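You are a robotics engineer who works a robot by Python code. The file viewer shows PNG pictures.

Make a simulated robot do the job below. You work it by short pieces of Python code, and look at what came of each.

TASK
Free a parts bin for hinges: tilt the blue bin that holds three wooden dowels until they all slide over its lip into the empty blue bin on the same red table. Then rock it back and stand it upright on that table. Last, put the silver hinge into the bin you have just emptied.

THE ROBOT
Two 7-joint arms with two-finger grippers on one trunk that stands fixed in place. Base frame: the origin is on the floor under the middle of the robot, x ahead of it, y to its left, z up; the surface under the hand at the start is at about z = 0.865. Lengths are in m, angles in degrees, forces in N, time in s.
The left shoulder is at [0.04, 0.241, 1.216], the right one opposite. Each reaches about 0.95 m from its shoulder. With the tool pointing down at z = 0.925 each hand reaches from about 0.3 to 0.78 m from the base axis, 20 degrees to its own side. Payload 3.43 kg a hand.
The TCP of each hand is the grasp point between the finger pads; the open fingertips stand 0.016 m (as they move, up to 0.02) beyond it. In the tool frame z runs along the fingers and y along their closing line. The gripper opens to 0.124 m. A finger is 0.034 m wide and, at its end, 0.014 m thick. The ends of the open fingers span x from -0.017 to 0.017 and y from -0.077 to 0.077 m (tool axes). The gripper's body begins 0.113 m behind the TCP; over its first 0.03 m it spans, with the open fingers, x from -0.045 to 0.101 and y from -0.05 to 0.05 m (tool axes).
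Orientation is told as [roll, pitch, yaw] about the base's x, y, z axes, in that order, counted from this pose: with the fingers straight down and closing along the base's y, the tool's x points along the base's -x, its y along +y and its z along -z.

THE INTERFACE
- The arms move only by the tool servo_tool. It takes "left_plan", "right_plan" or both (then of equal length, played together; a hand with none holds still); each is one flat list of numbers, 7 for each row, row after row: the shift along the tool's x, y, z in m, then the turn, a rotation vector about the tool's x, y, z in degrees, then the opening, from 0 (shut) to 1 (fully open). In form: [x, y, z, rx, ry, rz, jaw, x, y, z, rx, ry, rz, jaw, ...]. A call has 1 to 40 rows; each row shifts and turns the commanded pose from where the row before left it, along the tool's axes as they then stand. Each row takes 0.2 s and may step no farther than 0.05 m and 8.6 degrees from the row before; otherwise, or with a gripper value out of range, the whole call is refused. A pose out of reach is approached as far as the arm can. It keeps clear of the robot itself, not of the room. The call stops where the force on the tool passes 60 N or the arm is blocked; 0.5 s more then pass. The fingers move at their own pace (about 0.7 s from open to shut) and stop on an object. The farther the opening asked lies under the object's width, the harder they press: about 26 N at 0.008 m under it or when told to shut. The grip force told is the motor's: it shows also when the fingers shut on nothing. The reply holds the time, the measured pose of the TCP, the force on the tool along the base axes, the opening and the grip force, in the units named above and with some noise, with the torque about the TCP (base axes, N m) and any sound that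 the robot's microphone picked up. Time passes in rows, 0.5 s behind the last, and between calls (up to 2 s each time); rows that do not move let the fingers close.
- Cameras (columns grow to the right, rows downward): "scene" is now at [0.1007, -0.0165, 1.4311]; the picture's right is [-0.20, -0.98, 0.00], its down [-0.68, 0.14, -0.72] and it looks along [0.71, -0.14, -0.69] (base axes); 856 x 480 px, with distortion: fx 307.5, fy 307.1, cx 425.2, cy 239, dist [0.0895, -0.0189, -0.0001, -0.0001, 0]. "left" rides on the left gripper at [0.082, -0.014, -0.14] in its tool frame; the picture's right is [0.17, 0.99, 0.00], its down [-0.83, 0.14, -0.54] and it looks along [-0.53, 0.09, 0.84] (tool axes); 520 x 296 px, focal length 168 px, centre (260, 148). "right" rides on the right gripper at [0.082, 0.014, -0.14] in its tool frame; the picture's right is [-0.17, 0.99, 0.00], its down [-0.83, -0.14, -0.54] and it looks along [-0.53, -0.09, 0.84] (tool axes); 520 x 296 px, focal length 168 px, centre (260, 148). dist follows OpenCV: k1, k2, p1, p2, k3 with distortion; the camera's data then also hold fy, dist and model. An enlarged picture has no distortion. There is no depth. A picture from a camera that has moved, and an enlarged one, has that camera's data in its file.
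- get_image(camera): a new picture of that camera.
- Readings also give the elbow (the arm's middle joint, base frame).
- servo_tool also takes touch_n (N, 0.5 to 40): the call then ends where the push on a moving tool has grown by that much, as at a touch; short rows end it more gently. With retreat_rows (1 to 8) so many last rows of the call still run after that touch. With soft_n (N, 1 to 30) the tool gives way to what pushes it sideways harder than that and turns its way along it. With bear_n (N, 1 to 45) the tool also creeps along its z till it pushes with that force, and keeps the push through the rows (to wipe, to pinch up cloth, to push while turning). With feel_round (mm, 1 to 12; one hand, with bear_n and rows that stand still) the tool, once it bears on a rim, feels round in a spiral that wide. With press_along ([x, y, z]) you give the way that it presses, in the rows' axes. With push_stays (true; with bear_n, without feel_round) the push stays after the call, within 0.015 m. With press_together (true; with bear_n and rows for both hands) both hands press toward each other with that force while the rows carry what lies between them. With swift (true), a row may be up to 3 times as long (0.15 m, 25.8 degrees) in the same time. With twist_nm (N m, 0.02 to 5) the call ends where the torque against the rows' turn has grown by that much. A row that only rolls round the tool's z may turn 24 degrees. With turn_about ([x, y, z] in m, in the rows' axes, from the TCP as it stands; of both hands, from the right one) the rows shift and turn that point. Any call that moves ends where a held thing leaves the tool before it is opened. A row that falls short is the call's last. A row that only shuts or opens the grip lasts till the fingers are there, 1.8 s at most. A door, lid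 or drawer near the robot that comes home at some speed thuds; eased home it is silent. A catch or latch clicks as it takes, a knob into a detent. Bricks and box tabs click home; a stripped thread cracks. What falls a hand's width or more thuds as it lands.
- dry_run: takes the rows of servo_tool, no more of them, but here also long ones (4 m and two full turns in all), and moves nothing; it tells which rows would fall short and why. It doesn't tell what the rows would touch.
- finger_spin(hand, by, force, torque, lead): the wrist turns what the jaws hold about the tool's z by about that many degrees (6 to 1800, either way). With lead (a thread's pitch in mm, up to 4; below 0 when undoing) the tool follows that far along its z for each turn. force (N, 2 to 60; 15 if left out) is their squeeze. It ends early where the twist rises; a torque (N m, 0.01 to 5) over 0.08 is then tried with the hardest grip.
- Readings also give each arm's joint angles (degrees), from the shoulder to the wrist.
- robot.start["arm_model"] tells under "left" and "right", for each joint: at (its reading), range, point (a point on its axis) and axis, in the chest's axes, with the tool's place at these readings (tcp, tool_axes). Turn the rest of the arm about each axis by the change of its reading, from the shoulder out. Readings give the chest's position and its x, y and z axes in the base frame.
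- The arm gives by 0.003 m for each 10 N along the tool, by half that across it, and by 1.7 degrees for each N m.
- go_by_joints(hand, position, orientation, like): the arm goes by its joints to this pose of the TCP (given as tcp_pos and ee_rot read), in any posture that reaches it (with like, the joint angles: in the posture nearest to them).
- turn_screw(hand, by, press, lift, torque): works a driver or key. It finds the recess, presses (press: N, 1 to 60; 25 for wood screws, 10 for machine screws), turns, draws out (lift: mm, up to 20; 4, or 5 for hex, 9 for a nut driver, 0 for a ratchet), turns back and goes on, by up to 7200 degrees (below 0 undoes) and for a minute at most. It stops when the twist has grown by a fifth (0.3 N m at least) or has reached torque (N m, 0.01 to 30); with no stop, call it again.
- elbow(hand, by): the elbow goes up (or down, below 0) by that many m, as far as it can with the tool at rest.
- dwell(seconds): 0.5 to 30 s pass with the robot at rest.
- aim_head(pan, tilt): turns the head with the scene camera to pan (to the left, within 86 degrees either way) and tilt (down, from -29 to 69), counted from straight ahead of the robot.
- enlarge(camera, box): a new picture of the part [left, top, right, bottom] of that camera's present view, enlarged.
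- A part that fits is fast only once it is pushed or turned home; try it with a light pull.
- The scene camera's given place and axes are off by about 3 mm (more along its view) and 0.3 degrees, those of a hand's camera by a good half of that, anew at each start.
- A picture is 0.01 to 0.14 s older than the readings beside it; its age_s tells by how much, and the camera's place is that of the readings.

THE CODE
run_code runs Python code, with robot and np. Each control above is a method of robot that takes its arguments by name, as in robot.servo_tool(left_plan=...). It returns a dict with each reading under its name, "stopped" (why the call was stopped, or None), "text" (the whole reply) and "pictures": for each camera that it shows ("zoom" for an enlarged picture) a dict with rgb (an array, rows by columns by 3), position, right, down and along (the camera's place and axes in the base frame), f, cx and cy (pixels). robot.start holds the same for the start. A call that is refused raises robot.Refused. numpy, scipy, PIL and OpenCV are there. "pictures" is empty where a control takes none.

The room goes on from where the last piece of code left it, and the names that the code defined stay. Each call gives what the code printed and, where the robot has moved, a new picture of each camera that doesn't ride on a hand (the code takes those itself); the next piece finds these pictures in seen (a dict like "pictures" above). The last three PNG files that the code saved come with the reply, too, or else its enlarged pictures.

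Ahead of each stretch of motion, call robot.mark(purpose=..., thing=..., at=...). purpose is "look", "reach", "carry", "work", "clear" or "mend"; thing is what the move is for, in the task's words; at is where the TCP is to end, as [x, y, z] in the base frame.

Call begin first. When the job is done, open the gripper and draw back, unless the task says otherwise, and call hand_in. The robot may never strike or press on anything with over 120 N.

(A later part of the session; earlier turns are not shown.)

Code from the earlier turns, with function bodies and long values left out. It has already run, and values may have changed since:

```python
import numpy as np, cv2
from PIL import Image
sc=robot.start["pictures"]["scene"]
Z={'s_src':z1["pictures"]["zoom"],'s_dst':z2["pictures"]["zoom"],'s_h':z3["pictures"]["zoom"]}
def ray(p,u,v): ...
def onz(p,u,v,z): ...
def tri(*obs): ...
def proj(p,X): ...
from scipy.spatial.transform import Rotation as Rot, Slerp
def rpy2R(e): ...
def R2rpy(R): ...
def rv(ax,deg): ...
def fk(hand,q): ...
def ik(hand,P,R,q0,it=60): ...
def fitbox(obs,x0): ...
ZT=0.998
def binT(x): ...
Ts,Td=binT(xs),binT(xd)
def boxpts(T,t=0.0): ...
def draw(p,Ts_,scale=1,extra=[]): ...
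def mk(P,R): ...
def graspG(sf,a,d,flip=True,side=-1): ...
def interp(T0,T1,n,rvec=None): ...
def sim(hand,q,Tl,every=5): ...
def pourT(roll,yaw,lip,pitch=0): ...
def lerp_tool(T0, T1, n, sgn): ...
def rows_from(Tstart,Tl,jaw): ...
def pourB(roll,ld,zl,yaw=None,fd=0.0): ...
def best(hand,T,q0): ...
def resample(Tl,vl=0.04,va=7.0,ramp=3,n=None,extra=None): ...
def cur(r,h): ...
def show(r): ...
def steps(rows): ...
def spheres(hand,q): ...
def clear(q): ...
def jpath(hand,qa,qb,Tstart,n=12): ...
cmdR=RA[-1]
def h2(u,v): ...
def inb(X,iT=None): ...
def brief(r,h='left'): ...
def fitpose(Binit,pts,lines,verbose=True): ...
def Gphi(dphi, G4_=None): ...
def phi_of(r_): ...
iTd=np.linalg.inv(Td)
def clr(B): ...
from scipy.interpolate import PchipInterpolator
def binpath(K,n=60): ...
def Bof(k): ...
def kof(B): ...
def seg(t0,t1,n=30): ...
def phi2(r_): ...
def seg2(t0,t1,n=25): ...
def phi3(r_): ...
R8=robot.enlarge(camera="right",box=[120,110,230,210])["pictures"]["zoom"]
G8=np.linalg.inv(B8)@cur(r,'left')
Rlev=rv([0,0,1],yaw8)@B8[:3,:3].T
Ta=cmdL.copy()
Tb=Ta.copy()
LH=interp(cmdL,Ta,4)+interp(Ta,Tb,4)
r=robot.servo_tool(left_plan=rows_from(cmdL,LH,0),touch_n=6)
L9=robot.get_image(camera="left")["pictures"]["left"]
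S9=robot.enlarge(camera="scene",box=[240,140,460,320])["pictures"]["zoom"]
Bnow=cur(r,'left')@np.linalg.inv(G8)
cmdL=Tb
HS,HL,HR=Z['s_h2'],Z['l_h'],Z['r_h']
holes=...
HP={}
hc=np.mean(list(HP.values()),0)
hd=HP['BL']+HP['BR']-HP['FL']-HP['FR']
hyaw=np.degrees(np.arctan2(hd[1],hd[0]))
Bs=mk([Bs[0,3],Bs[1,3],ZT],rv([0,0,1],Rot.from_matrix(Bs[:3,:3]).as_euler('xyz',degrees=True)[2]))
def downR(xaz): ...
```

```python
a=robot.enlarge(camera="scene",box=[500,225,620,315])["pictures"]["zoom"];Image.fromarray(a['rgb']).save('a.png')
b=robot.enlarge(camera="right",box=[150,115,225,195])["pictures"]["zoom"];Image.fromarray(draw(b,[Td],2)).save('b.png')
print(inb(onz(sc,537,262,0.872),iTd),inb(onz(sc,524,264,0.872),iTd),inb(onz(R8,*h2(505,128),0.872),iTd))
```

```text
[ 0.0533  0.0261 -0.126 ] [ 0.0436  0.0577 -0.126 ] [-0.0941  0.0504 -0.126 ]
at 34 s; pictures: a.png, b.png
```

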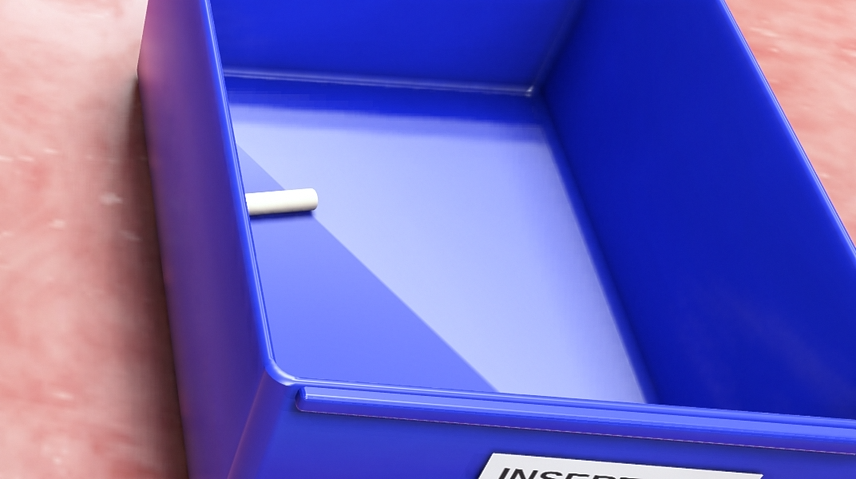

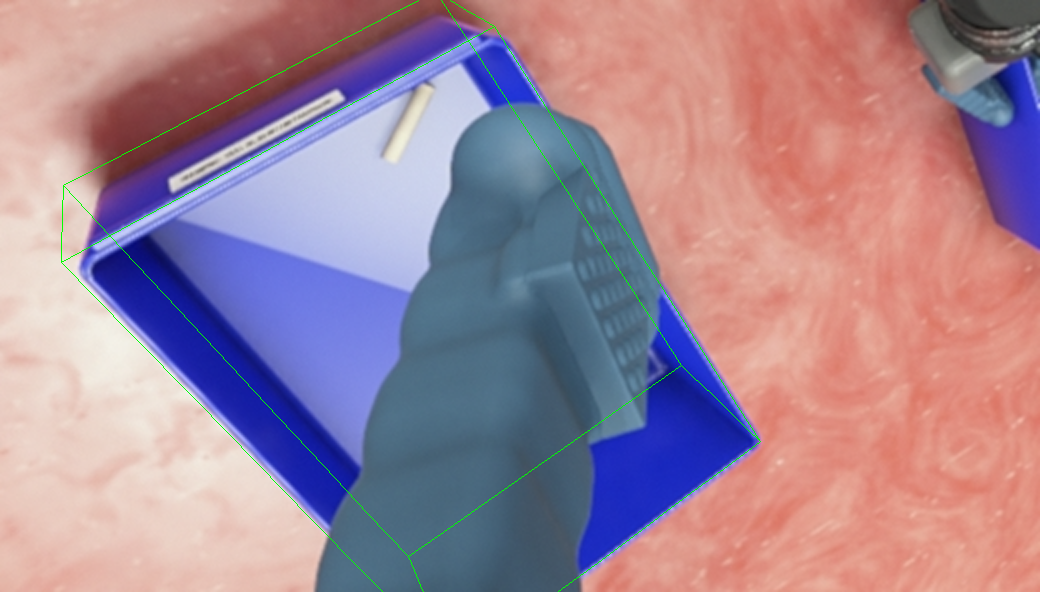

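```python
from scipy.interpolate import CubicSpline
xaz=hyaw-90
Thp=mk([hc[0],hc[1],0.955],downR(xaz))
p0=cmdL[:3,3]
WP=np.array([p0,p0+Bs[:3,:3]@[-0.012,0,0.05],p0+Bs[:3,:3]@[-0.03,0.025,0.10],[0.625,0.12,1.085],[0.62,0.27,1.06],[hc[0],hc[1]-0.004,0.995],Thp[:3,3]])
u=np.r_[0,np.cumsum(np.linalg.norm(np.diff(WP,axis=0),axis=1))];f=PchipInterpolator(u,WP,axis=0)
uu=np.linspace(0,u[-1],70);s=np.clip((uu-0.06)/(u[-2]-0.06),0,1);s=0.5*s+0.5*(3*s**2-2*s**3)
sl=Slerp([0,1],Rot.from_matrix([cmdL[:3,:3],Thp[:3,:3]]))
P5=[mk(f(a_),sl(b_).as_matrix()) for a_,b_ in zip(uu,s)]
LI,jw=resample(P5,vl=0.035,va=6.5,ramp=3,extra=np.interp(uu,[0,0.12,0.3],[0.4,0.4,0.82]))
def handpts(jaw):
    w=jaw*0.062;P=[]
    for sg in(-1,1):
        for z,yy in((0.02,w+0.007),(0,w+0.016),(-0.05,(w+0.03)/2+0.02),(-0.1,0.045)):
            for x in(-0.017,0.017): P.append([x,sg*yy,z,1])
    for x in(-0.045,0.03,0.101):
        for y in(-0.05,0,0.05): P.append([x,y,-0.113,1])
    return np.array(P)
def hclr(T,jaw,B):
    X=(np.linalg.inv(B)@T@handpts(jaw).T).T[:,:3]
    d2=np.c_[np.abs(X[:,0])-0.15,np.abs(X[:,1])-0.103];sd=np.linalg.norm(np.maximum(d2,0),axis=1)+np.minimum(d2.max(1),0)
    return np.hypot(sd,np.maximum(X[:,2],0)).min()
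print([round(hclr(T,j,Bs),3) for T,j in zip(LI,jw)])
rl=rows_from(cmdL,LI,jw);print(steps(rl))
d=robot.dry_run(left_plan=rl)['text'];print(d)
if 'every row' in d:
    robot.mark(purpose="clear",thing="emptied blue bin",at=[float(v) for v in cmdL[:3,3]])
    r=robot.servo_tool(left_plan=[0,0,0,0,0,0,0.4]);brief(r)
    robot.mark(purpose="reach",thing="silver hinge",at=[float(hc[0]),float(hc[1]),0.885])
    r=robot.servo_tool(left_plan=rl,right_plan=[0,0,0,0,0,0,0.1]*len(LI));brief(r);cmdL=LI[-1]
    L10=robot.get_image(camera="left")["pictures"]["left"]
    Image.fromarray(draw(L10,[Bs],2,[hc])).save('L10.png')
    b=robot.enlarge(camera="right",box=[120,110,230,210])["pictures"]["zoom"];Image.fromarray(draw(b,[],2)).save('b.png')
    u0,v0=proj(L10,hc);Z['l_h2']=robot.enlarge(camera="left",box=[int(u0-70),int(v0-45),int(u0+70),int(v0+45)])["pictures"]["zoom"]
    Image.fromarray(draw(Z['l_h2'],[],2)).save('c.png')
```

```text
[np.float64(0.028), np.float64(0.028), np.float64(0.027), np.float64(0.023), np.float64(0.036), np.float64(0.053), np.float64(0.075), np.float64(0.07), np.float64(0.058), np.float64(0.05), np.float64(0.048), np.float64(0.05), np.float64(0.049), np.float64(0.066), np.float64(0.089), np.float64(0.112), np.float64(0.103), np.float64(0.088), np.float64(0.081)]
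(19, np.float64(0.0347), np.float64(6.45))
every row is in reach
stopped None | t 34.8 pos [0.6486, -0.05, 0.9635] rot [-18.9, 42.7, 156.3] F [0.2, -0.8, 0.0] T [-0.01, 0.0, 0.01] open 0.0492 grip 0.1 q [104.1, 2.0, -120.4, 91.4, -148.1, 78.5, 67.2] elb [0.4015, 0.2273, 1.2917]
stopped None | t 39.1 pos [0.6251, 0.3469, 0.9547] rot [0.0, 0.0, 105.2] F [-0.1, -0.3, -0.4] T [0.01, 0.0, -0.02] open 0.101 grip 0.0 q [107.9, 41.0, -124.7, 74.6, -95.2, 86.2, -73.6] elb [0.3273, 0.4623, 1.288]
at 39 s; pictures: scene, L10.png, b.png, c.png
```

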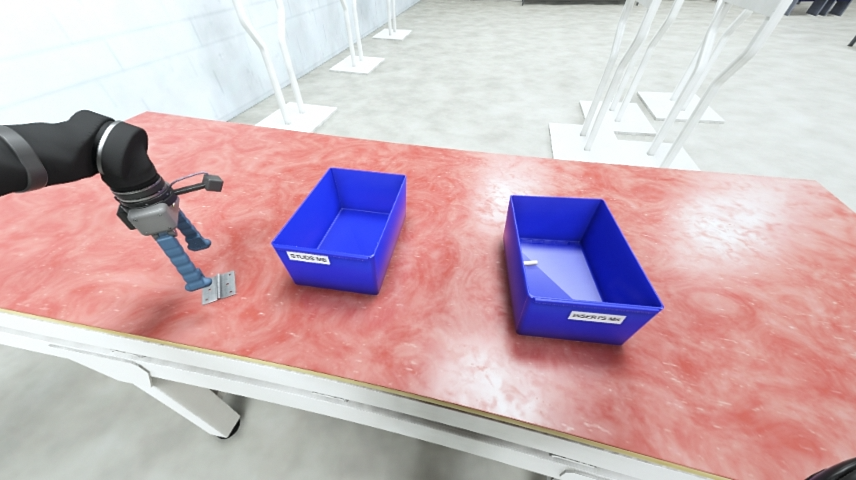

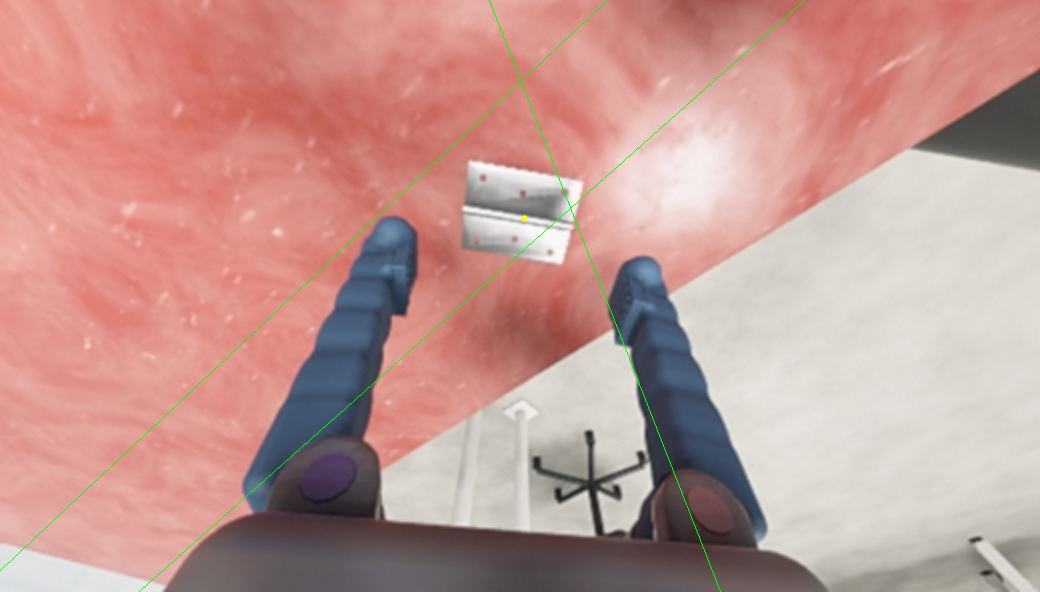

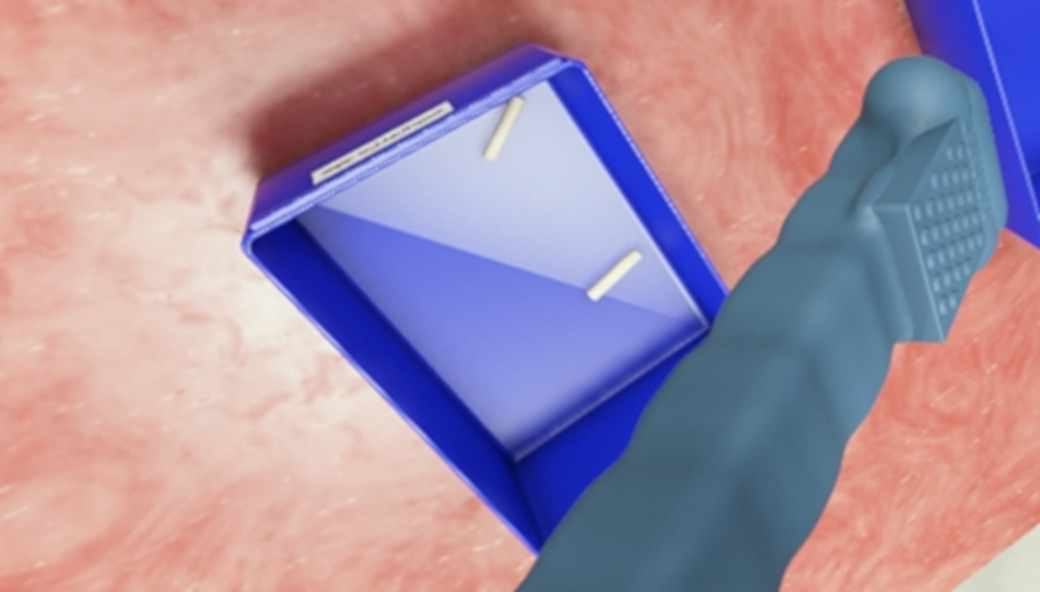

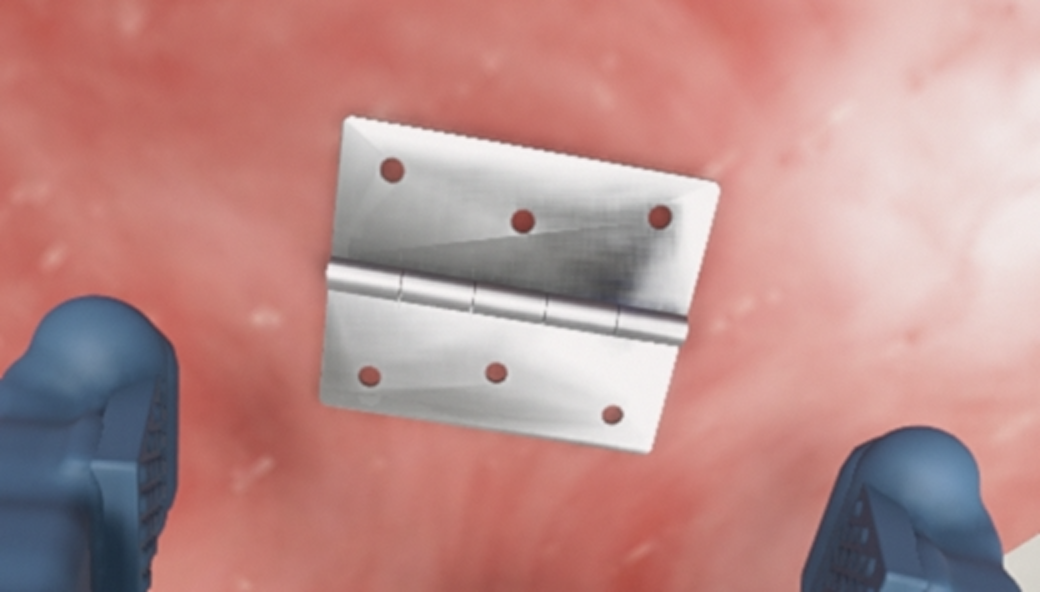

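```python
R10=robot.get_image(camera="right")["pictures"]["right"];print(R10['position'],inb(R10['position'],iTd))
Image.fromarray(draw(R10,[],2)).save('a.png')
b=robot.enlarge(camera="right",box=[125,115,190,155])["pictures"]["zoom"];Image.fromarray(draw(b,[],2)).save('b.png')
c=robot.enlarge(camera="scene",box=[400,150,856,440])["pictures"]["zoom"];Image.fromarray(c['rgb']).save('c.png')
```

```text
[ 0.1881 -0.2818  1.6665] [-0.314   0.0188  0.6685]
at 39 s; pictures: a.png, b.png, c.png
```

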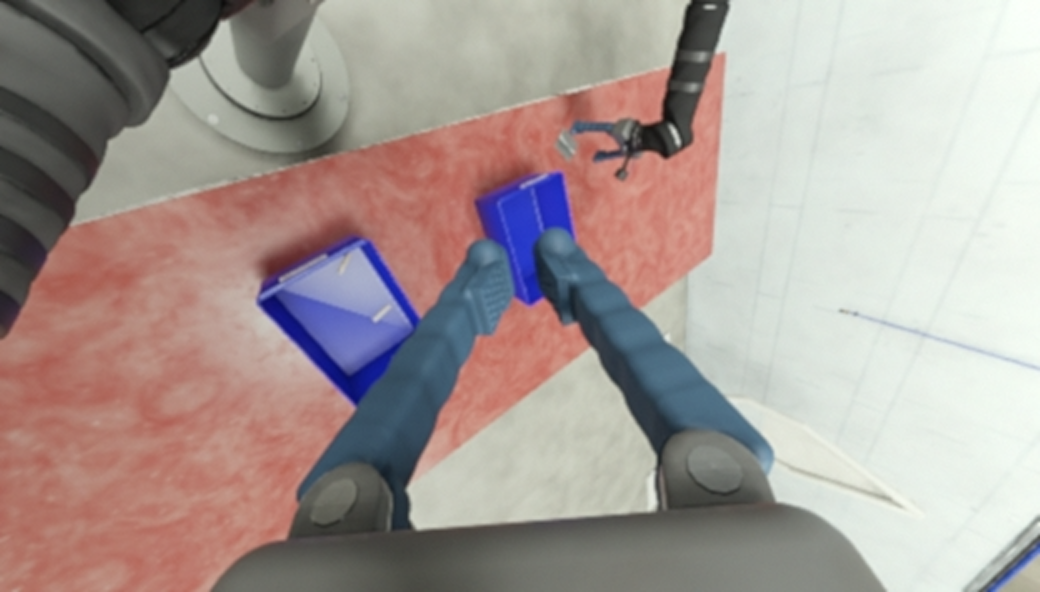

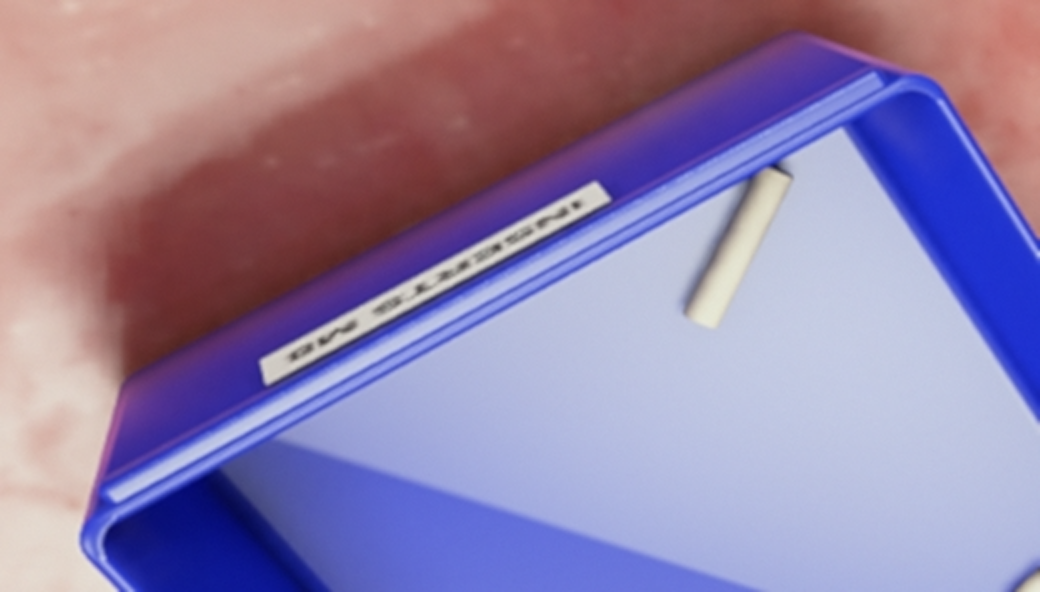

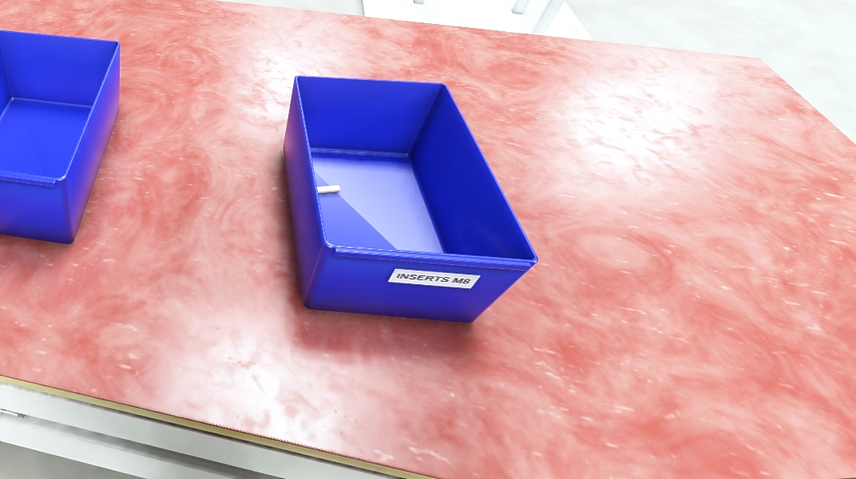

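```python
TRl=cmdR.copy();TRl[:3,3]+=Td[:3,:3]@[0.135,0.0,-0.04]
RB=resample([cmdR]+interp(cmdR,TRl,6),vl=0.035,ramp=2);rr=rows_from(cmdR,RB,1.0)
d=robot.dry_run(right_plan=rr)['text'];print(d,steps(rr))
if 'every row' in d:
    robot.mark(purpose="look",thing="three wooden dowels in the other blue bin",at=[float(v) for v in TRl[:3,3]])
    r=robot.servo_tool(right_plan=rr);brief(r,'right');cmdR=TRl
    R11=robot.get_image(camera="right")["pictures"]["right"];Image.fromarray(draw(R11,[],2)).save('a.png')
    u0,v0=proj(R11,(Td@[-0.02,0,-0.07,1])[:3])
    b=robot.enlarge(camera="right",box=[int(u0-65),int(v0-55),int(u0+65),int(v0+55)])["pictures"]["zoom"];Image.fromarray(draw(b,[],2)).save('b.png')
```

```text
every row is in reach (7, np.float64(0.0282), np.float64(0.0))
stopped None | t 41.0 pos [0.416, -0.2845, 1.5037] rot [38.2, 3.7, -24.9] F [-0.3, -0.1, -0.3] T [0.0, 0.0, -0.03] open 0.1237 grip 0.0 q [142.4, 50.9, -83.7, 70.1, -98.6, 141.9, -161.2] elb [0.1911, -0.5054, 1.419]
at 41 s; pictures: scene, a.png, b.png
```

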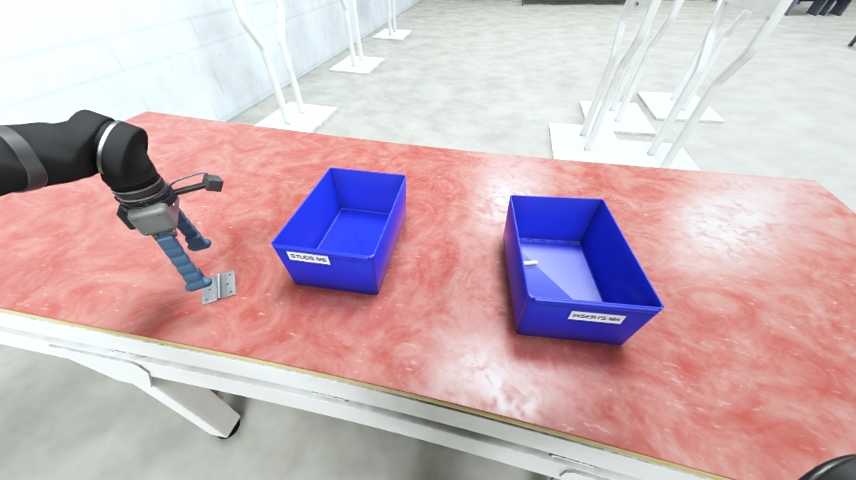

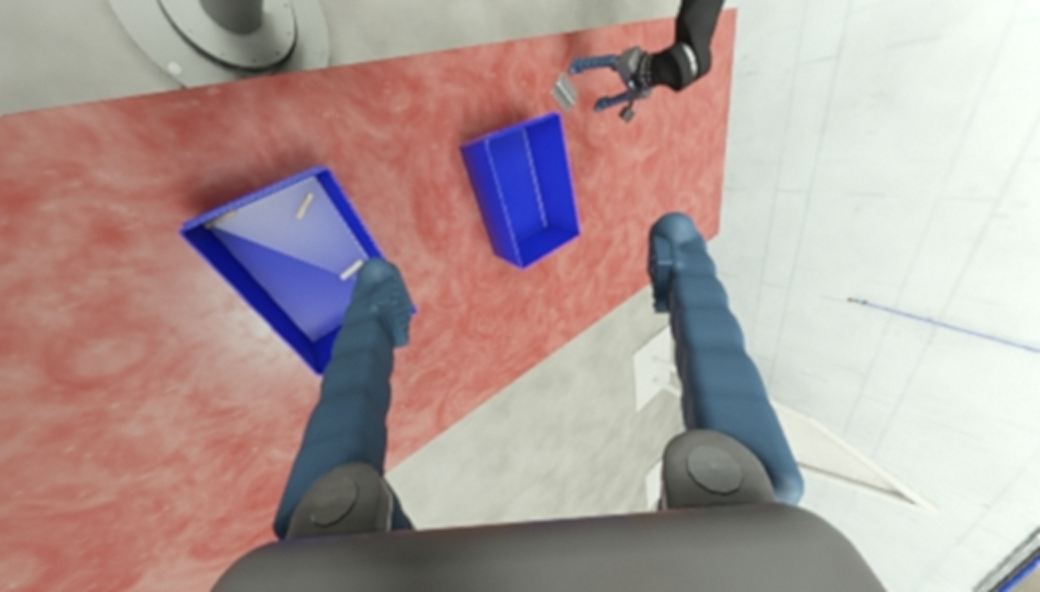

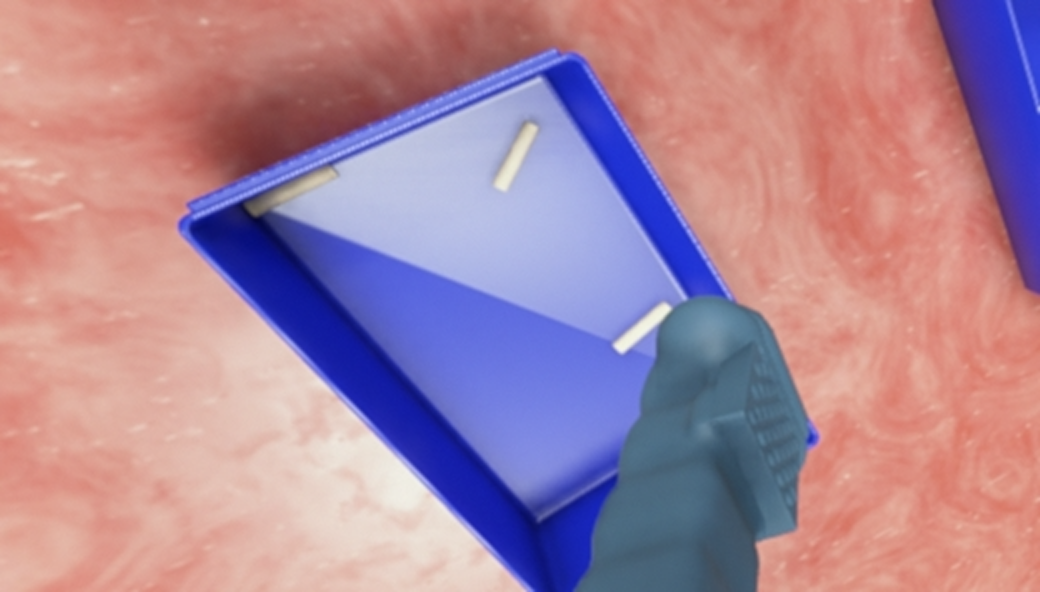

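```python
H2=Z['l_h2']
hh=dict(BR=(392,170),FR=(659,216),BL=(370,376),FL=(612,414))
Q={}
for n,uv in hh.items():
    a_,b_,c_=holes[n]
    X,e=tri((HS,*a_),(HL,*h2(*b_)),(HR,*h2(*c_)),(H2,*h2(*uv)));X2,e2=tri((HL,*h2(*b_)),(H2,*h2(*uv)))
    Q[n]=onz(H2,*h2(*uv),0.865);print(n,X,e,X2,Q[n])
hc2=np.mean(list(Q.values()),0);hd=Q['BL']+Q['BR']-Q['FL']-Q['FR'];hyaw2=np.degrees(np.arctan2(hd[1],hd[0]));print(hc2,hyaw2)
C_=[onz(H2,*h2(*uv),0.865) for uv in((345,115),(721,184),(651,454),(319,403))]
print([np.linalg.norm(C_[i]-C_[(i+1)%4]).round(4) for i in range(4)],np.mean(C_,0))
k1,k2=onz(H2,*h2(328,276),0.867),onz(H2,*h2(687,330),0.867);print(k1,k2,np.linalg.norm(k1-k2),(k1+k2)/2)
print('knuckle dia',np.linalg.norm(onz(H2,*h2(474,284),0.867)-onz(H2,*h2(471,313),0.867)))
```

```text
BR [0.6595 0.3318 0.8619] [0.0018 0.0027 0.0012 0.0004] [0.66   0.3301 0.8648] [0.6599 0.3309 0.865 ]
FR [0.6063 0.3174 0.8619] [0.0019 0.0027 0.001  0.0003] [0.6072 0.316  0.8644] [0.6072 0.3167 0.865 ]
BL [0.648  0.3753 0.8618] [0.002  0.0028 0.001  0.0003] [0.6484 0.3731 0.8654] [0.6484 0.374  0.865 ]
FL [0.5947 0.3609 0.8623] [0.002  0.0029 0.001  0.0002] [0.5957 0.3591 0.8651] [0.5956 0.3599 0.865 ]
[0.6278 0.3454 0.865 ] 14.98650819223262
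[np.float64(0.0755), np.float64(0.0614), np.float64(0.0762), np.float64(0.0618)] [0.6276 0.3452 0.865 ]
[0.6643 0.3558 0.867 ] [0.5907 0.335  0.867 ] 0.07651548019690024 [0.6275 0.3454 0.867 ]
knuckle dia 0.006334007006757338
at 41 s; pictures: none, as the robot has not moved
```

```python
robot.mark(purpose="reach",thing="silver hinge",at=[float(hc2[0]),float(hc2[1]),0.883])
Th1=mk([hc2[0],hc2[1]-0.001,0.891],downR(hyaw2-90))
LJ=resample([cmdL]+interp(cmdL,Th1,6),vl=0.022,ramp=2)
r=robot.servo_tool(left_plan=rows_from(cmdL,LJ,0.76));brief(r);cmdL=Th1
L11=robot.get_image(camera="left")["pictures"]["left"]
a=robot.enlarge(camera="left",box=[170,85,350,195])["pictures"]["zoom"];Image.fromarray(draw(a,[],2)).save('a.png')
if np.linalg.norm(r['left_force'])<3 and np.linalg.norm(np.array(r['left_tcp_pos'][:2])-hc2[:2])<0.005:
    r=robot.servo_tool(left_plan=[0,0,0.0018,0,0,0,0.76]*8,touch_n=2.5);brief(r)
    b=robot.enlarge(camera="scene",box=[180,250,260,320])["pictures"]["zoom"];Image.fromarray(b['rgb']).save('b.png')
```

```text
stopped None | t 42.4 pos [0.6282, 0.3459, 0.89] rot [0.1, 0.0, 105.2] F [-0.5, 0.1, 0.9] T [0.0, 0.03, -0.02] open 0.094 grip 0.0 q [100.6, 39.9, -123.7, 71.9, -95.5, 80.0, -71.5] elb [0.3348, 0.4556, 1.254]
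stopped stopped in row 7 (left hand): the force on the tool changed by as much as was asked; the commanded pose now lies on the row's line, as far along as the tool got | t 44.5 pos [0.6268, 0.3464, 0.8838] rot [0.0, 0.0, 105.2] F [0.2, 0.6, 0.1] T [0.01, 0.06, 0.01] open 0.094 grip 0.1 q [99.9, 39.8, -123.6, 71.7, -95.7, 79.3, -71.2] elb [0.3378, 0.4551, 1.2508]
  >> stopped in row 7 (left hand): the force on the tool changed by as much as was asked; the commanded pose now lies on the row's line, as far along as the tool got
at 45 s; pictures: scene, a.png, b.png
```

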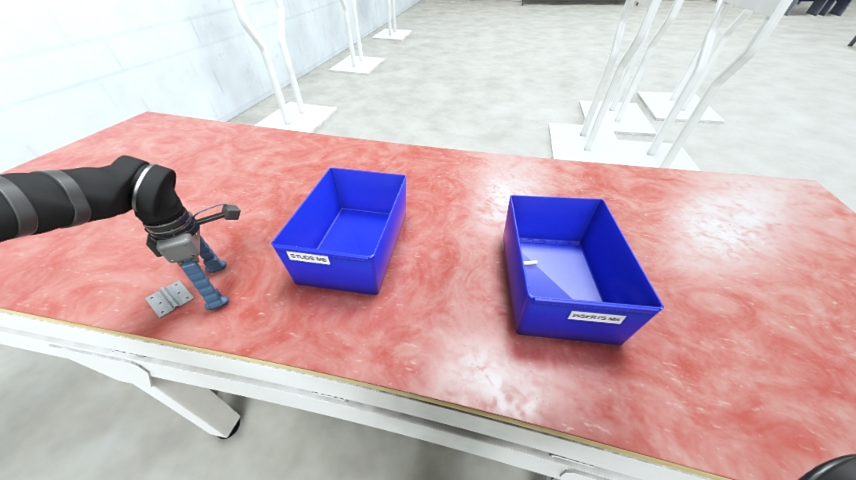

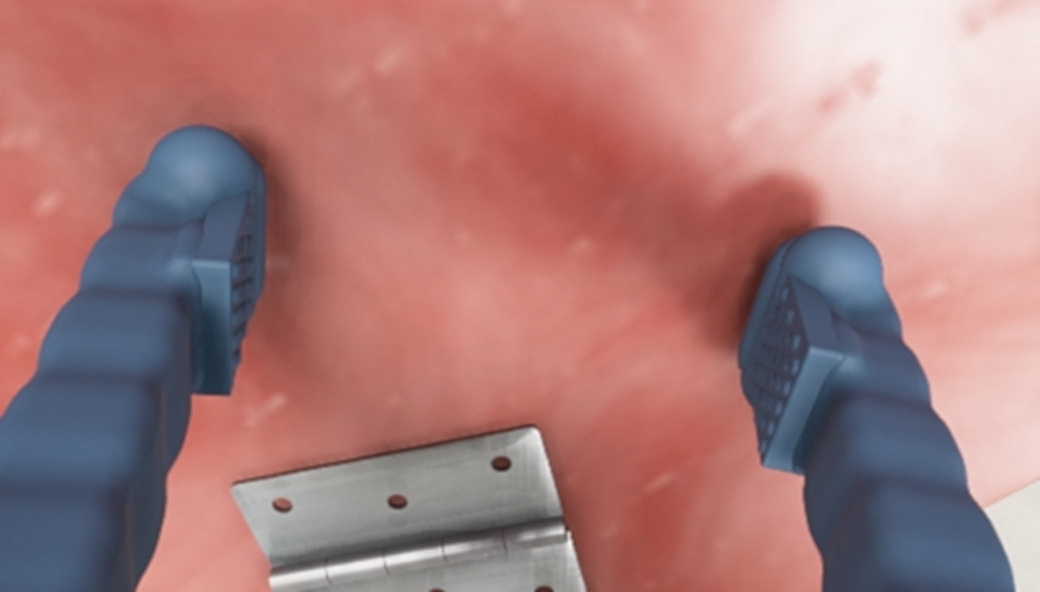

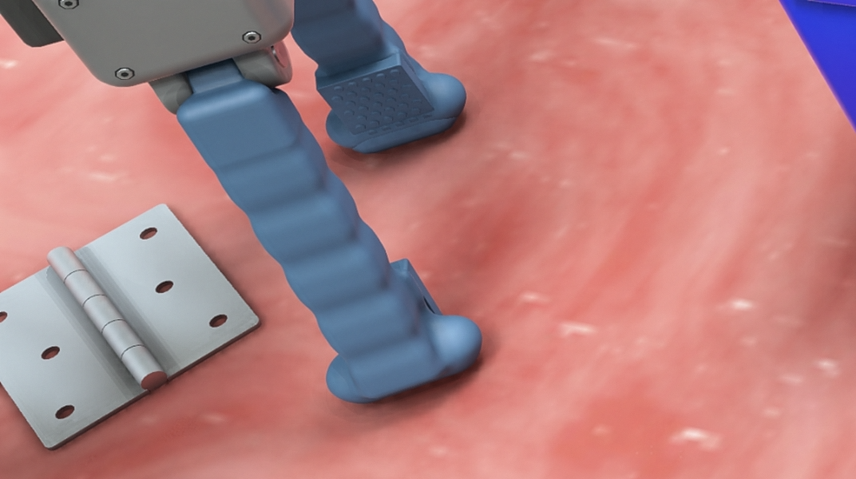

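```python
rt=r
Z['s_h3']=robot.enlarge(camera="scene",box=[135,270,205,330])["pictures"]["zoom"];Image.fromarray(Z['s_h3']['rgb']).save('a.png')
Z['l_h3']=robot.enlarge(camera="left",box=[190,160,300,235])["pictures"]["zoom"];Image.fromarray(draw(Z['l_h3'],[],2)).save('b.png')
Image.fromarray(draw(robot.get_image(camera="scene")["pictures"]["scene"],[Bs,Td])).save('c.png')
```

```text
at 45 s; pictures: a.png, b.png, c.png
```

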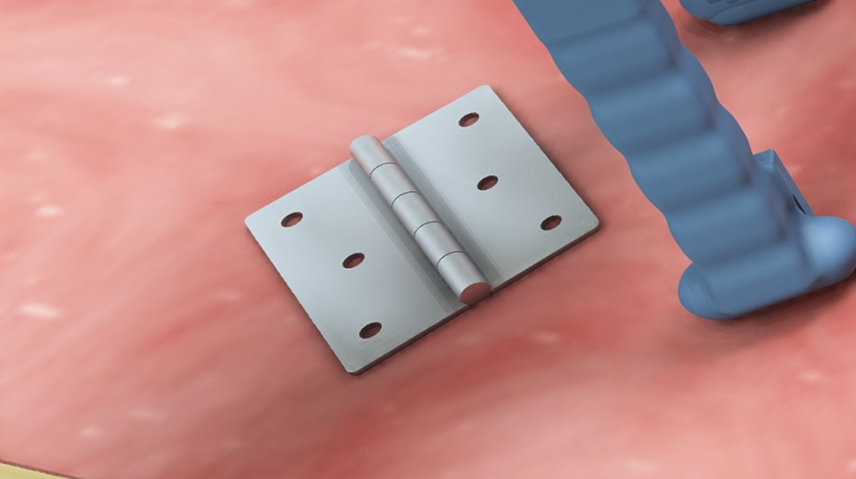

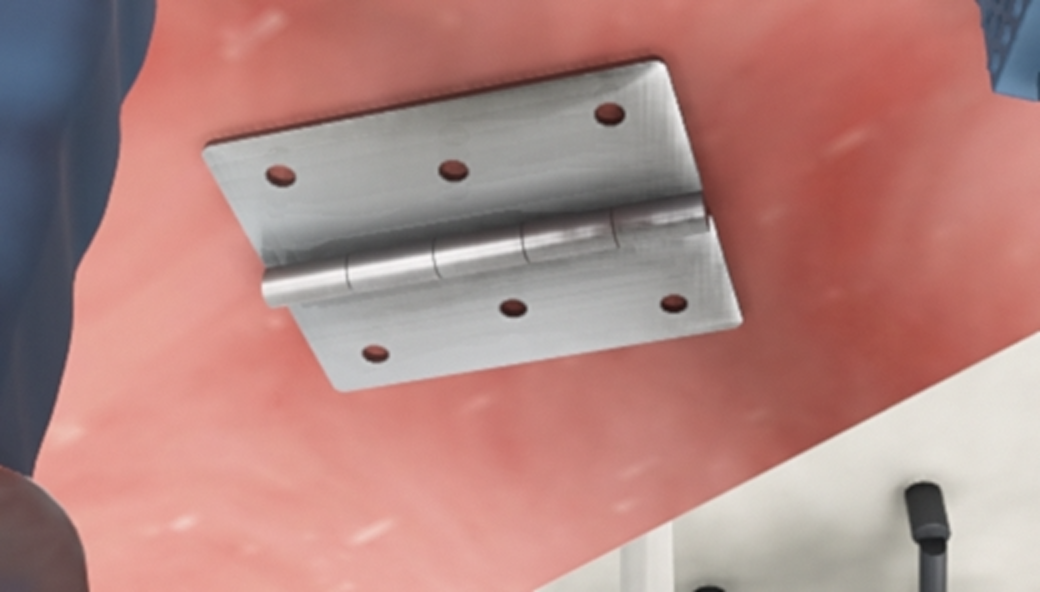

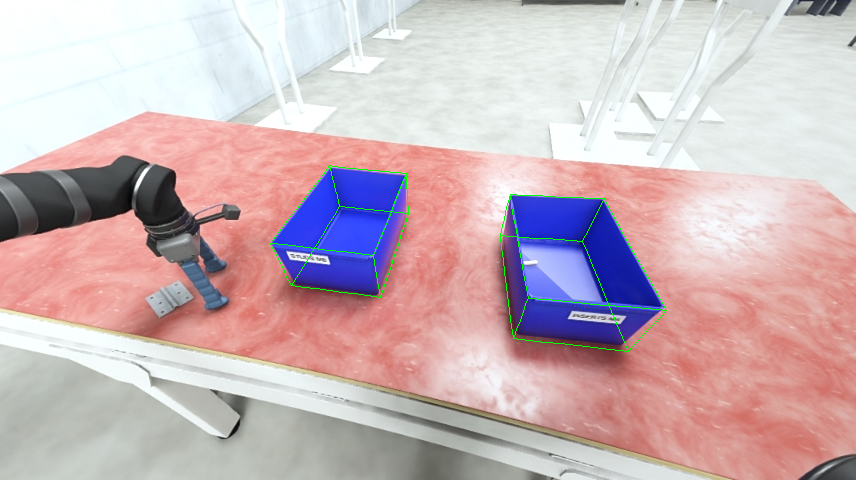

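```python
A3,H3=Z['s_h3'],Z['l_h3']
pp=dict(BR=((468,120),(281,175)),FR=((551,222),(609,113)),BL=((291,219),(375,353)),FL=((370,330),(673,302)))
Q={};Qs={}
off=hc2-np.mean([onz(HS,*holes[n][0],0.865) for n in holes],0)
for n,(a_,b_) in pp.items():
    Q[n]=onz(H3,*h2(*b_),0.865);Qs[n]=onz(A3,*a_,0.865)+off;print(n,Q[n],Qs[n])
def hp(Q):
    hd=Q['BL']+Q['BR']-Q['FL']-Q['FR'];return np.mean(list(Q.values()),0),np.degrees(np.arctan2(hd[1],hd[0]))
print(hp(Q),hp(Qs),off)
hc3=(hp(Q)[0]+hp(Qs)[0])/2;hyaw3=(hp(Q)[1]+hp(Qs)[1])/2;print(hc3,hyaw3,np.linalg.norm(hc3-hc2))
```

```text
BR [0.6525 0.4329 0.865 ] [0.6527 0.4341 0.865 ]
FR [0.6095 0.3987 0.865 ] [0.6102 0.4    0.865 ]
BL [0.6247 0.4682 0.865 ] [0.6254 0.4694 0.865 ]
FL [0.5818 0.4337 0.865 ] [0.5824 0.4352 0.865 ]
(array([0.6171, 0.4334, 0.865 ]), np.float64(38.68341970952356)) (array([0.6177, 0.4347, 0.865 ]), np.float64(38.63847447033494)) [ 0.0052 -0.      0.    ]
[0.6174 0.434  0.865 ] 38.66094708992925 0.08923577338956609
at 45 s; pictures: none, as the robot has not moved
```

```python
cmdL=Th1.copy();cmdL[2,3]=0.8838
Th3=mk([hc3[0],hc3[1]-0.001,0.8845],downR(hyaw3-90))
p0,p1=cmdL[:3,3],Th3[:3,3]
ss=np.linspace(0,1,40);sl=Slerp([0,1],Rot.from_matrix([cmdL[:3,:3],Th3[:3,:3]]))
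def sm(x): x=np.clip(x,0,1);return 3*x**2-2*x**3
P6=[mk(p0+(p1-p0)*sm((s_-0.08)/0.72)+np.array([0,0,0.028*np.sin(np.pi*s_)]),sl(sm((s_-0.08)/0.72)).as_matrix()) for s_ in ss]
LK=resample(P6,vl=0.016,va=5,ramp=2);rl=rows_from(cmdL,LK,0.76);print(steps(rl),[(T[:3,3]-p1).round(3).tolist() for T in LK])
d=robot.dry_run(left_plan=rl)['text'];print(d)
if 'every row' in d:
    robot.mark(purpose="mend",thing="silver hinge (it has shifted): reach for it anew",at=[float(v) for v in p1])
    r=robot.servo_tool(left_plan=rl);brief(r);cmdL=LK[-1]
    H4=robot.enlarge(camera="left",box=[170,85,350,195])["pictures"]["zoom"];Image.fromarray(draw(H4,[],2,[hc3])).save('a.png')
    b=robot.enlarge(camera="scene",box=[125,260,215,335])["pictures"]["zoom"];Image.fromarray(b['rgb']).save('b.png')
```

```text
(10, np.float64(0.0155), np.float64(4.12)) [[0.01, -0.089, 0.004], [0.01, -0.085, 0.014], [0.008, -0.071, 0.021], [0.007, -0.057, 0.025], [0.005, -0.041, 0.027], [0.003, -0.026, 0.028], [0.001, -0.011, 0.025], [0.0, -0.0, 0.016], [0.0, 0.0, 0.005], [0.0, 0.0, 0.0]]
every row is in reach
stopped None | t 47.1 pos [0.6172, 0.4342, 0.8853] rot [0.2, 0.1, 128.6] F [0.0, -0.2, 1.6] T [0.09, -0.01, 0.02] open 0.094 grip 0.0 q [99.7, 46.8, -123.9, 67.8, -95.5, 80.8, -59.0] elb [0.3106, 0.4889, 1.2432]
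at 47 s; pictures: scene, a.png, b.png
```

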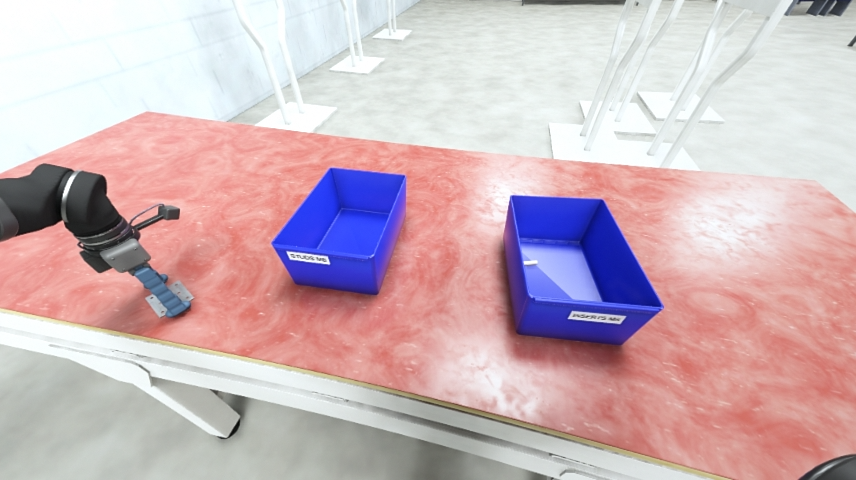

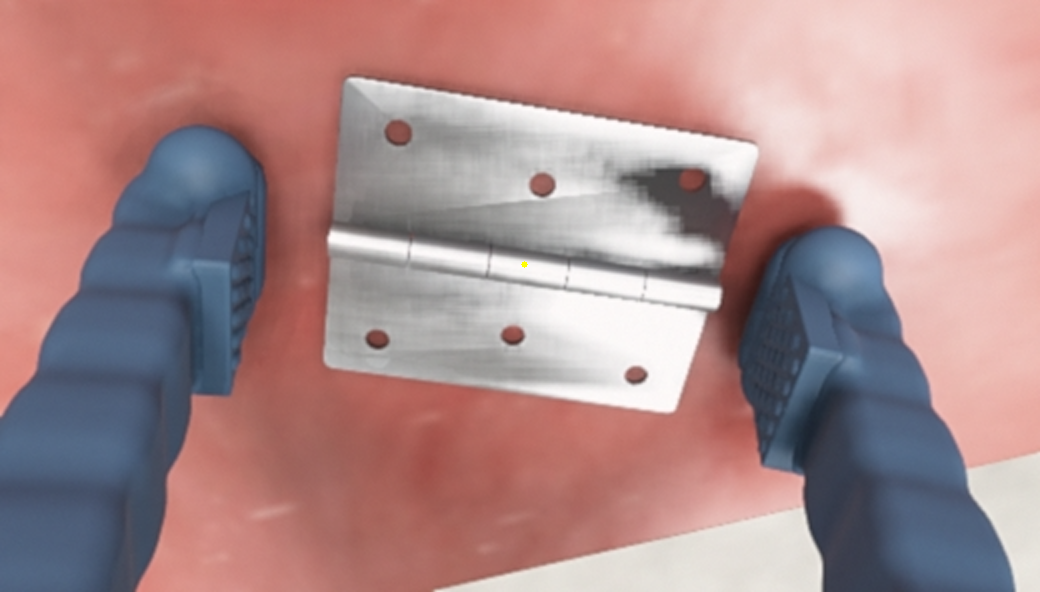

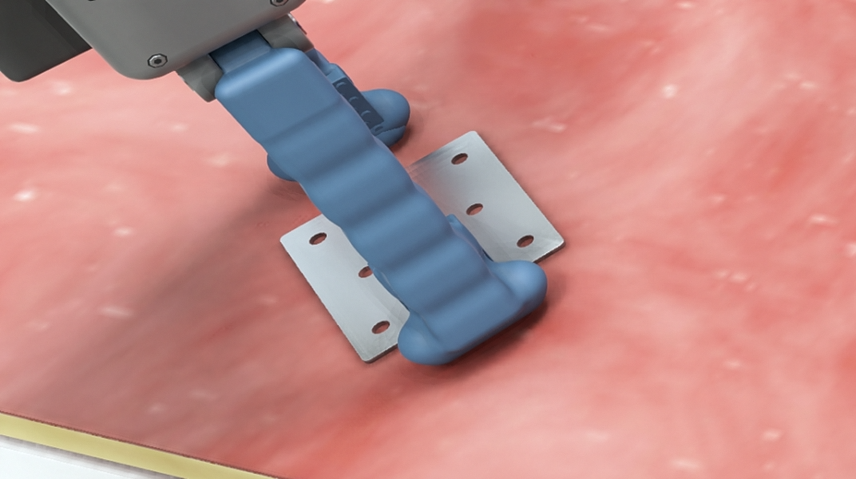

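```python
robot.mark(purpose="reach",thing="silver hinge",at=[float(v) for v in cmdL[:3,3]])
r=robot.servo_tool(left_plan=[0,0,0,0,0,0,0.5]);brief(r)
zgrip=r['left_tcp_pos'][2]
H5=robot.enlarge(camera="left",box=[170,85,350,195])["pictures"]["zoom"];Image.fromarray(draw(H5,[],2)).save('a.png')
if 0.069<r['left_opening']<0.079 and r['left_grasp_force']>12:
    Tpl=mk((Bs@[-0.025,0,0,1])[:3],downR(np.degrees(np.arctan2(Bs[1,0],Bs[0,0]))));Tpl[2,3]=0.889
    robot.mark(purpose="carry",thing="silver hinge",at=[float(v) for v in Tpl[:3,3]])
    T1=cmdL.copy();T1[2,3]+=0.04
    LL=resample([cmdL]+interp(cmdL,T1,4),vl=0.014,ramp=2)
    r=robot.servo_tool(left_plan=rows_from(cmdL,LL,0.5));brief(r);cmdL=T1
    H6=robot.enlarge(camera="left",box=[170,85,350,195])["pictures"]["zoom"];Image.fromarray(draw(H6,[],2)).save('b.png')
    c=robot.enlarge(camera="scene",box=[110,240,215,335])["pictures"]["zoom"];Image.fromarray(c['rgb']).save('c.png')
```

```text
stopped None | t 47.9 pos [0.6174, 0.4336, 0.8849] rot [0.2, 0.1, 128.5] F [1.5, 0.9, 2.5] T [0.04, -0.01, -0.02] open 0.0758 grip 26.0 q [99.8, 46.8, -123.9, 67.8, -95.5, 80.9, -59.0] elb [0.3106, 0.4889, 1.2432]
stopped None | t 49.4 pos [0.6163, 0.4337, 0.924] rot [0.2, 0.1, 128.6] F [0.1, -0.7, 0.4] T [-0.01, 0.0, 0.0] open 0.0758 grip 26.0 q [104.4, 47.6, -124.4, 69.5, -96.4, 85.3, -60.2] elb [0.3048, 0.4993, 1.265]
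at 49 s; pictures: scene, a.png, b.png, c.png
```

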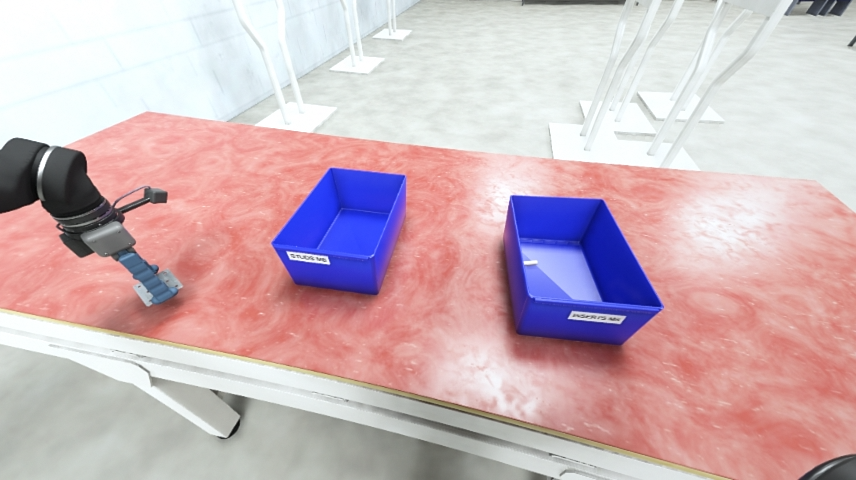

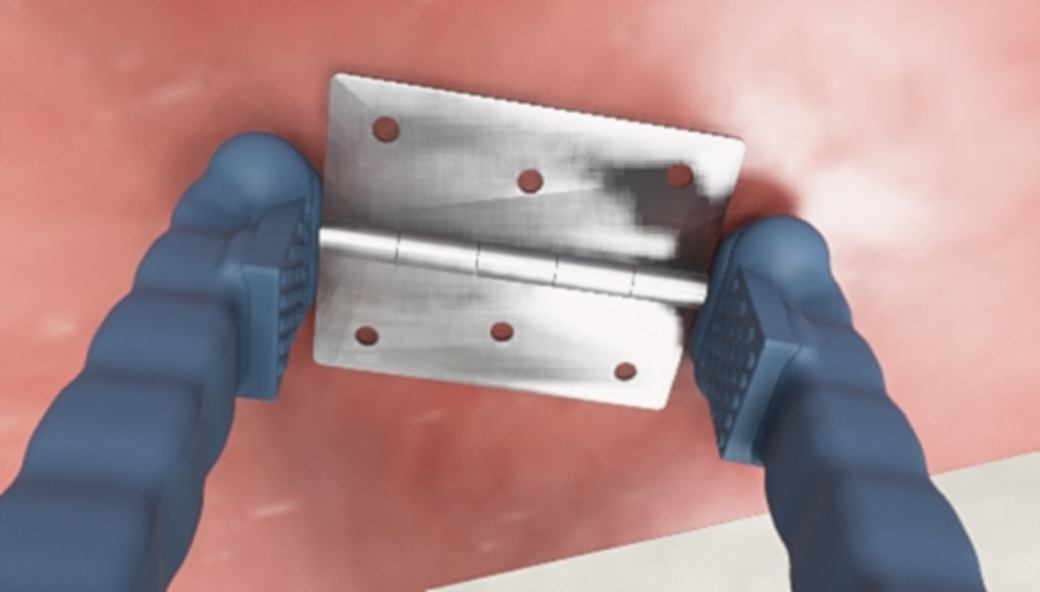

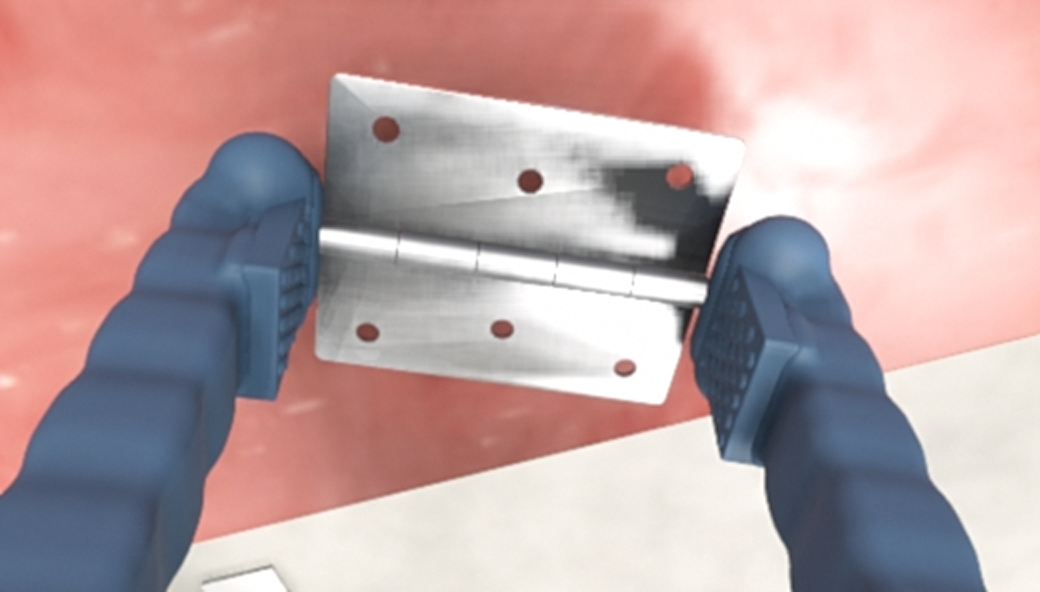

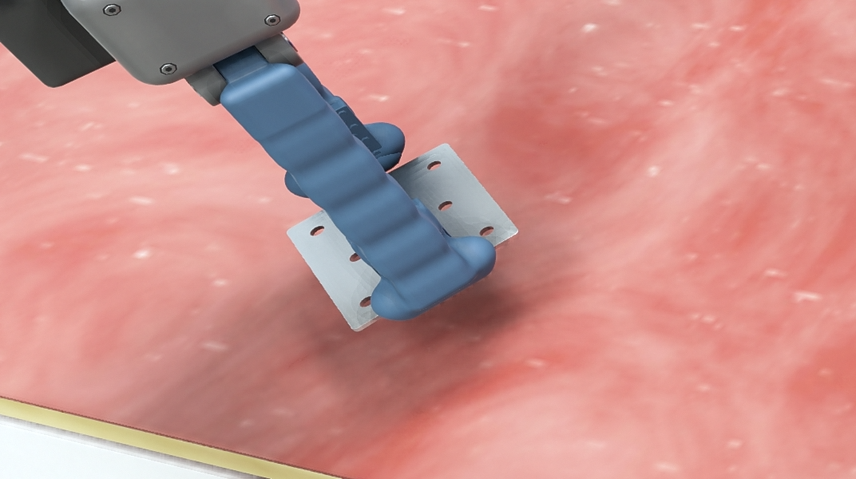

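```python
p0=cmdL[:3,3];pe=Tpl[:3,3].copy();pe[2]=0.902
WP=np.array([p0,[p0[0]+0.004,p0[1]-0.04,1.0],[0.637,0.28,1.07],[0.66,0.13,1.075],[pe[0],pe[1]+0.008,1.02],[pe[0],pe[1],0.96],pe])
u=np.r_[0,np.cumsum(np.linalg.norm(np.diff(WP,axis=0),axis=1))];f=PchipInterpolator(u,WP,axis=0)
uu=np.linspace(0,u[-1],70);sl=Slerp([0,1],Rot.from_matrix([cmdL[:3,:3],Tpl[:3,:3]]))
P7=[mk(f(a_),sl(sm(a_/u[4])).as_matrix()) for a_ in uu]
LM=resample(P7,vl=0.032,va=5,ramp=4);rl=rows_from(cmdL,LM,0.5);print(steps(rl),[round(hclr(T,0.62,Bs),3).item() for T in LM])
d=robot.dry_run(left_plan=rl)['text'];print(d)
if 'every row' in d:
    r=robot.servo_tool(left_plan=rl);brief(r);cmdL=LM[-1];print(cmdL[:3,3])
    L12=robot.get_image(camera="left")["pictures"]["left"];Image.fromarray(draw(L12,[],2)).save('a.png')
    c=robot.enlarge(camera="scene",box=[240,130,460,320])["pictures"]["zoom"];Image.fromarray(c['rgb']).save('c.png')
```

```text
(23, np.float64(0.0309), np.float64(3.17)) [0.143, 0.143, 0.145, 0.15, 0.146, 0.126, 0.108, 0.089, 0.073, 0.059, 0.055, 0.06, 0.068, 0.058, 0.051, 0.045, 0.048, 0.046, 0.048, 0.049, 0.049, 0.049, 0.049]
every row is in reach
stopped None | t 54.3 pos [0.674, 0.0544, 0.9004] rot [-0.1, -0.2, 158.7] F [-0.9, -0.4, -1.6] T [0.02, 0.04, 0.01] open 0.0758 grip 26.2 q [93.8, 3.8, -116.1, 47.2, -95.1, 88.3, -7.5] elb [0.4081, 0.2388, 1.2278]
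[0.6753 0.0527 0.902 ]
at 54 s; pictures: scene, a.png, c.png
```

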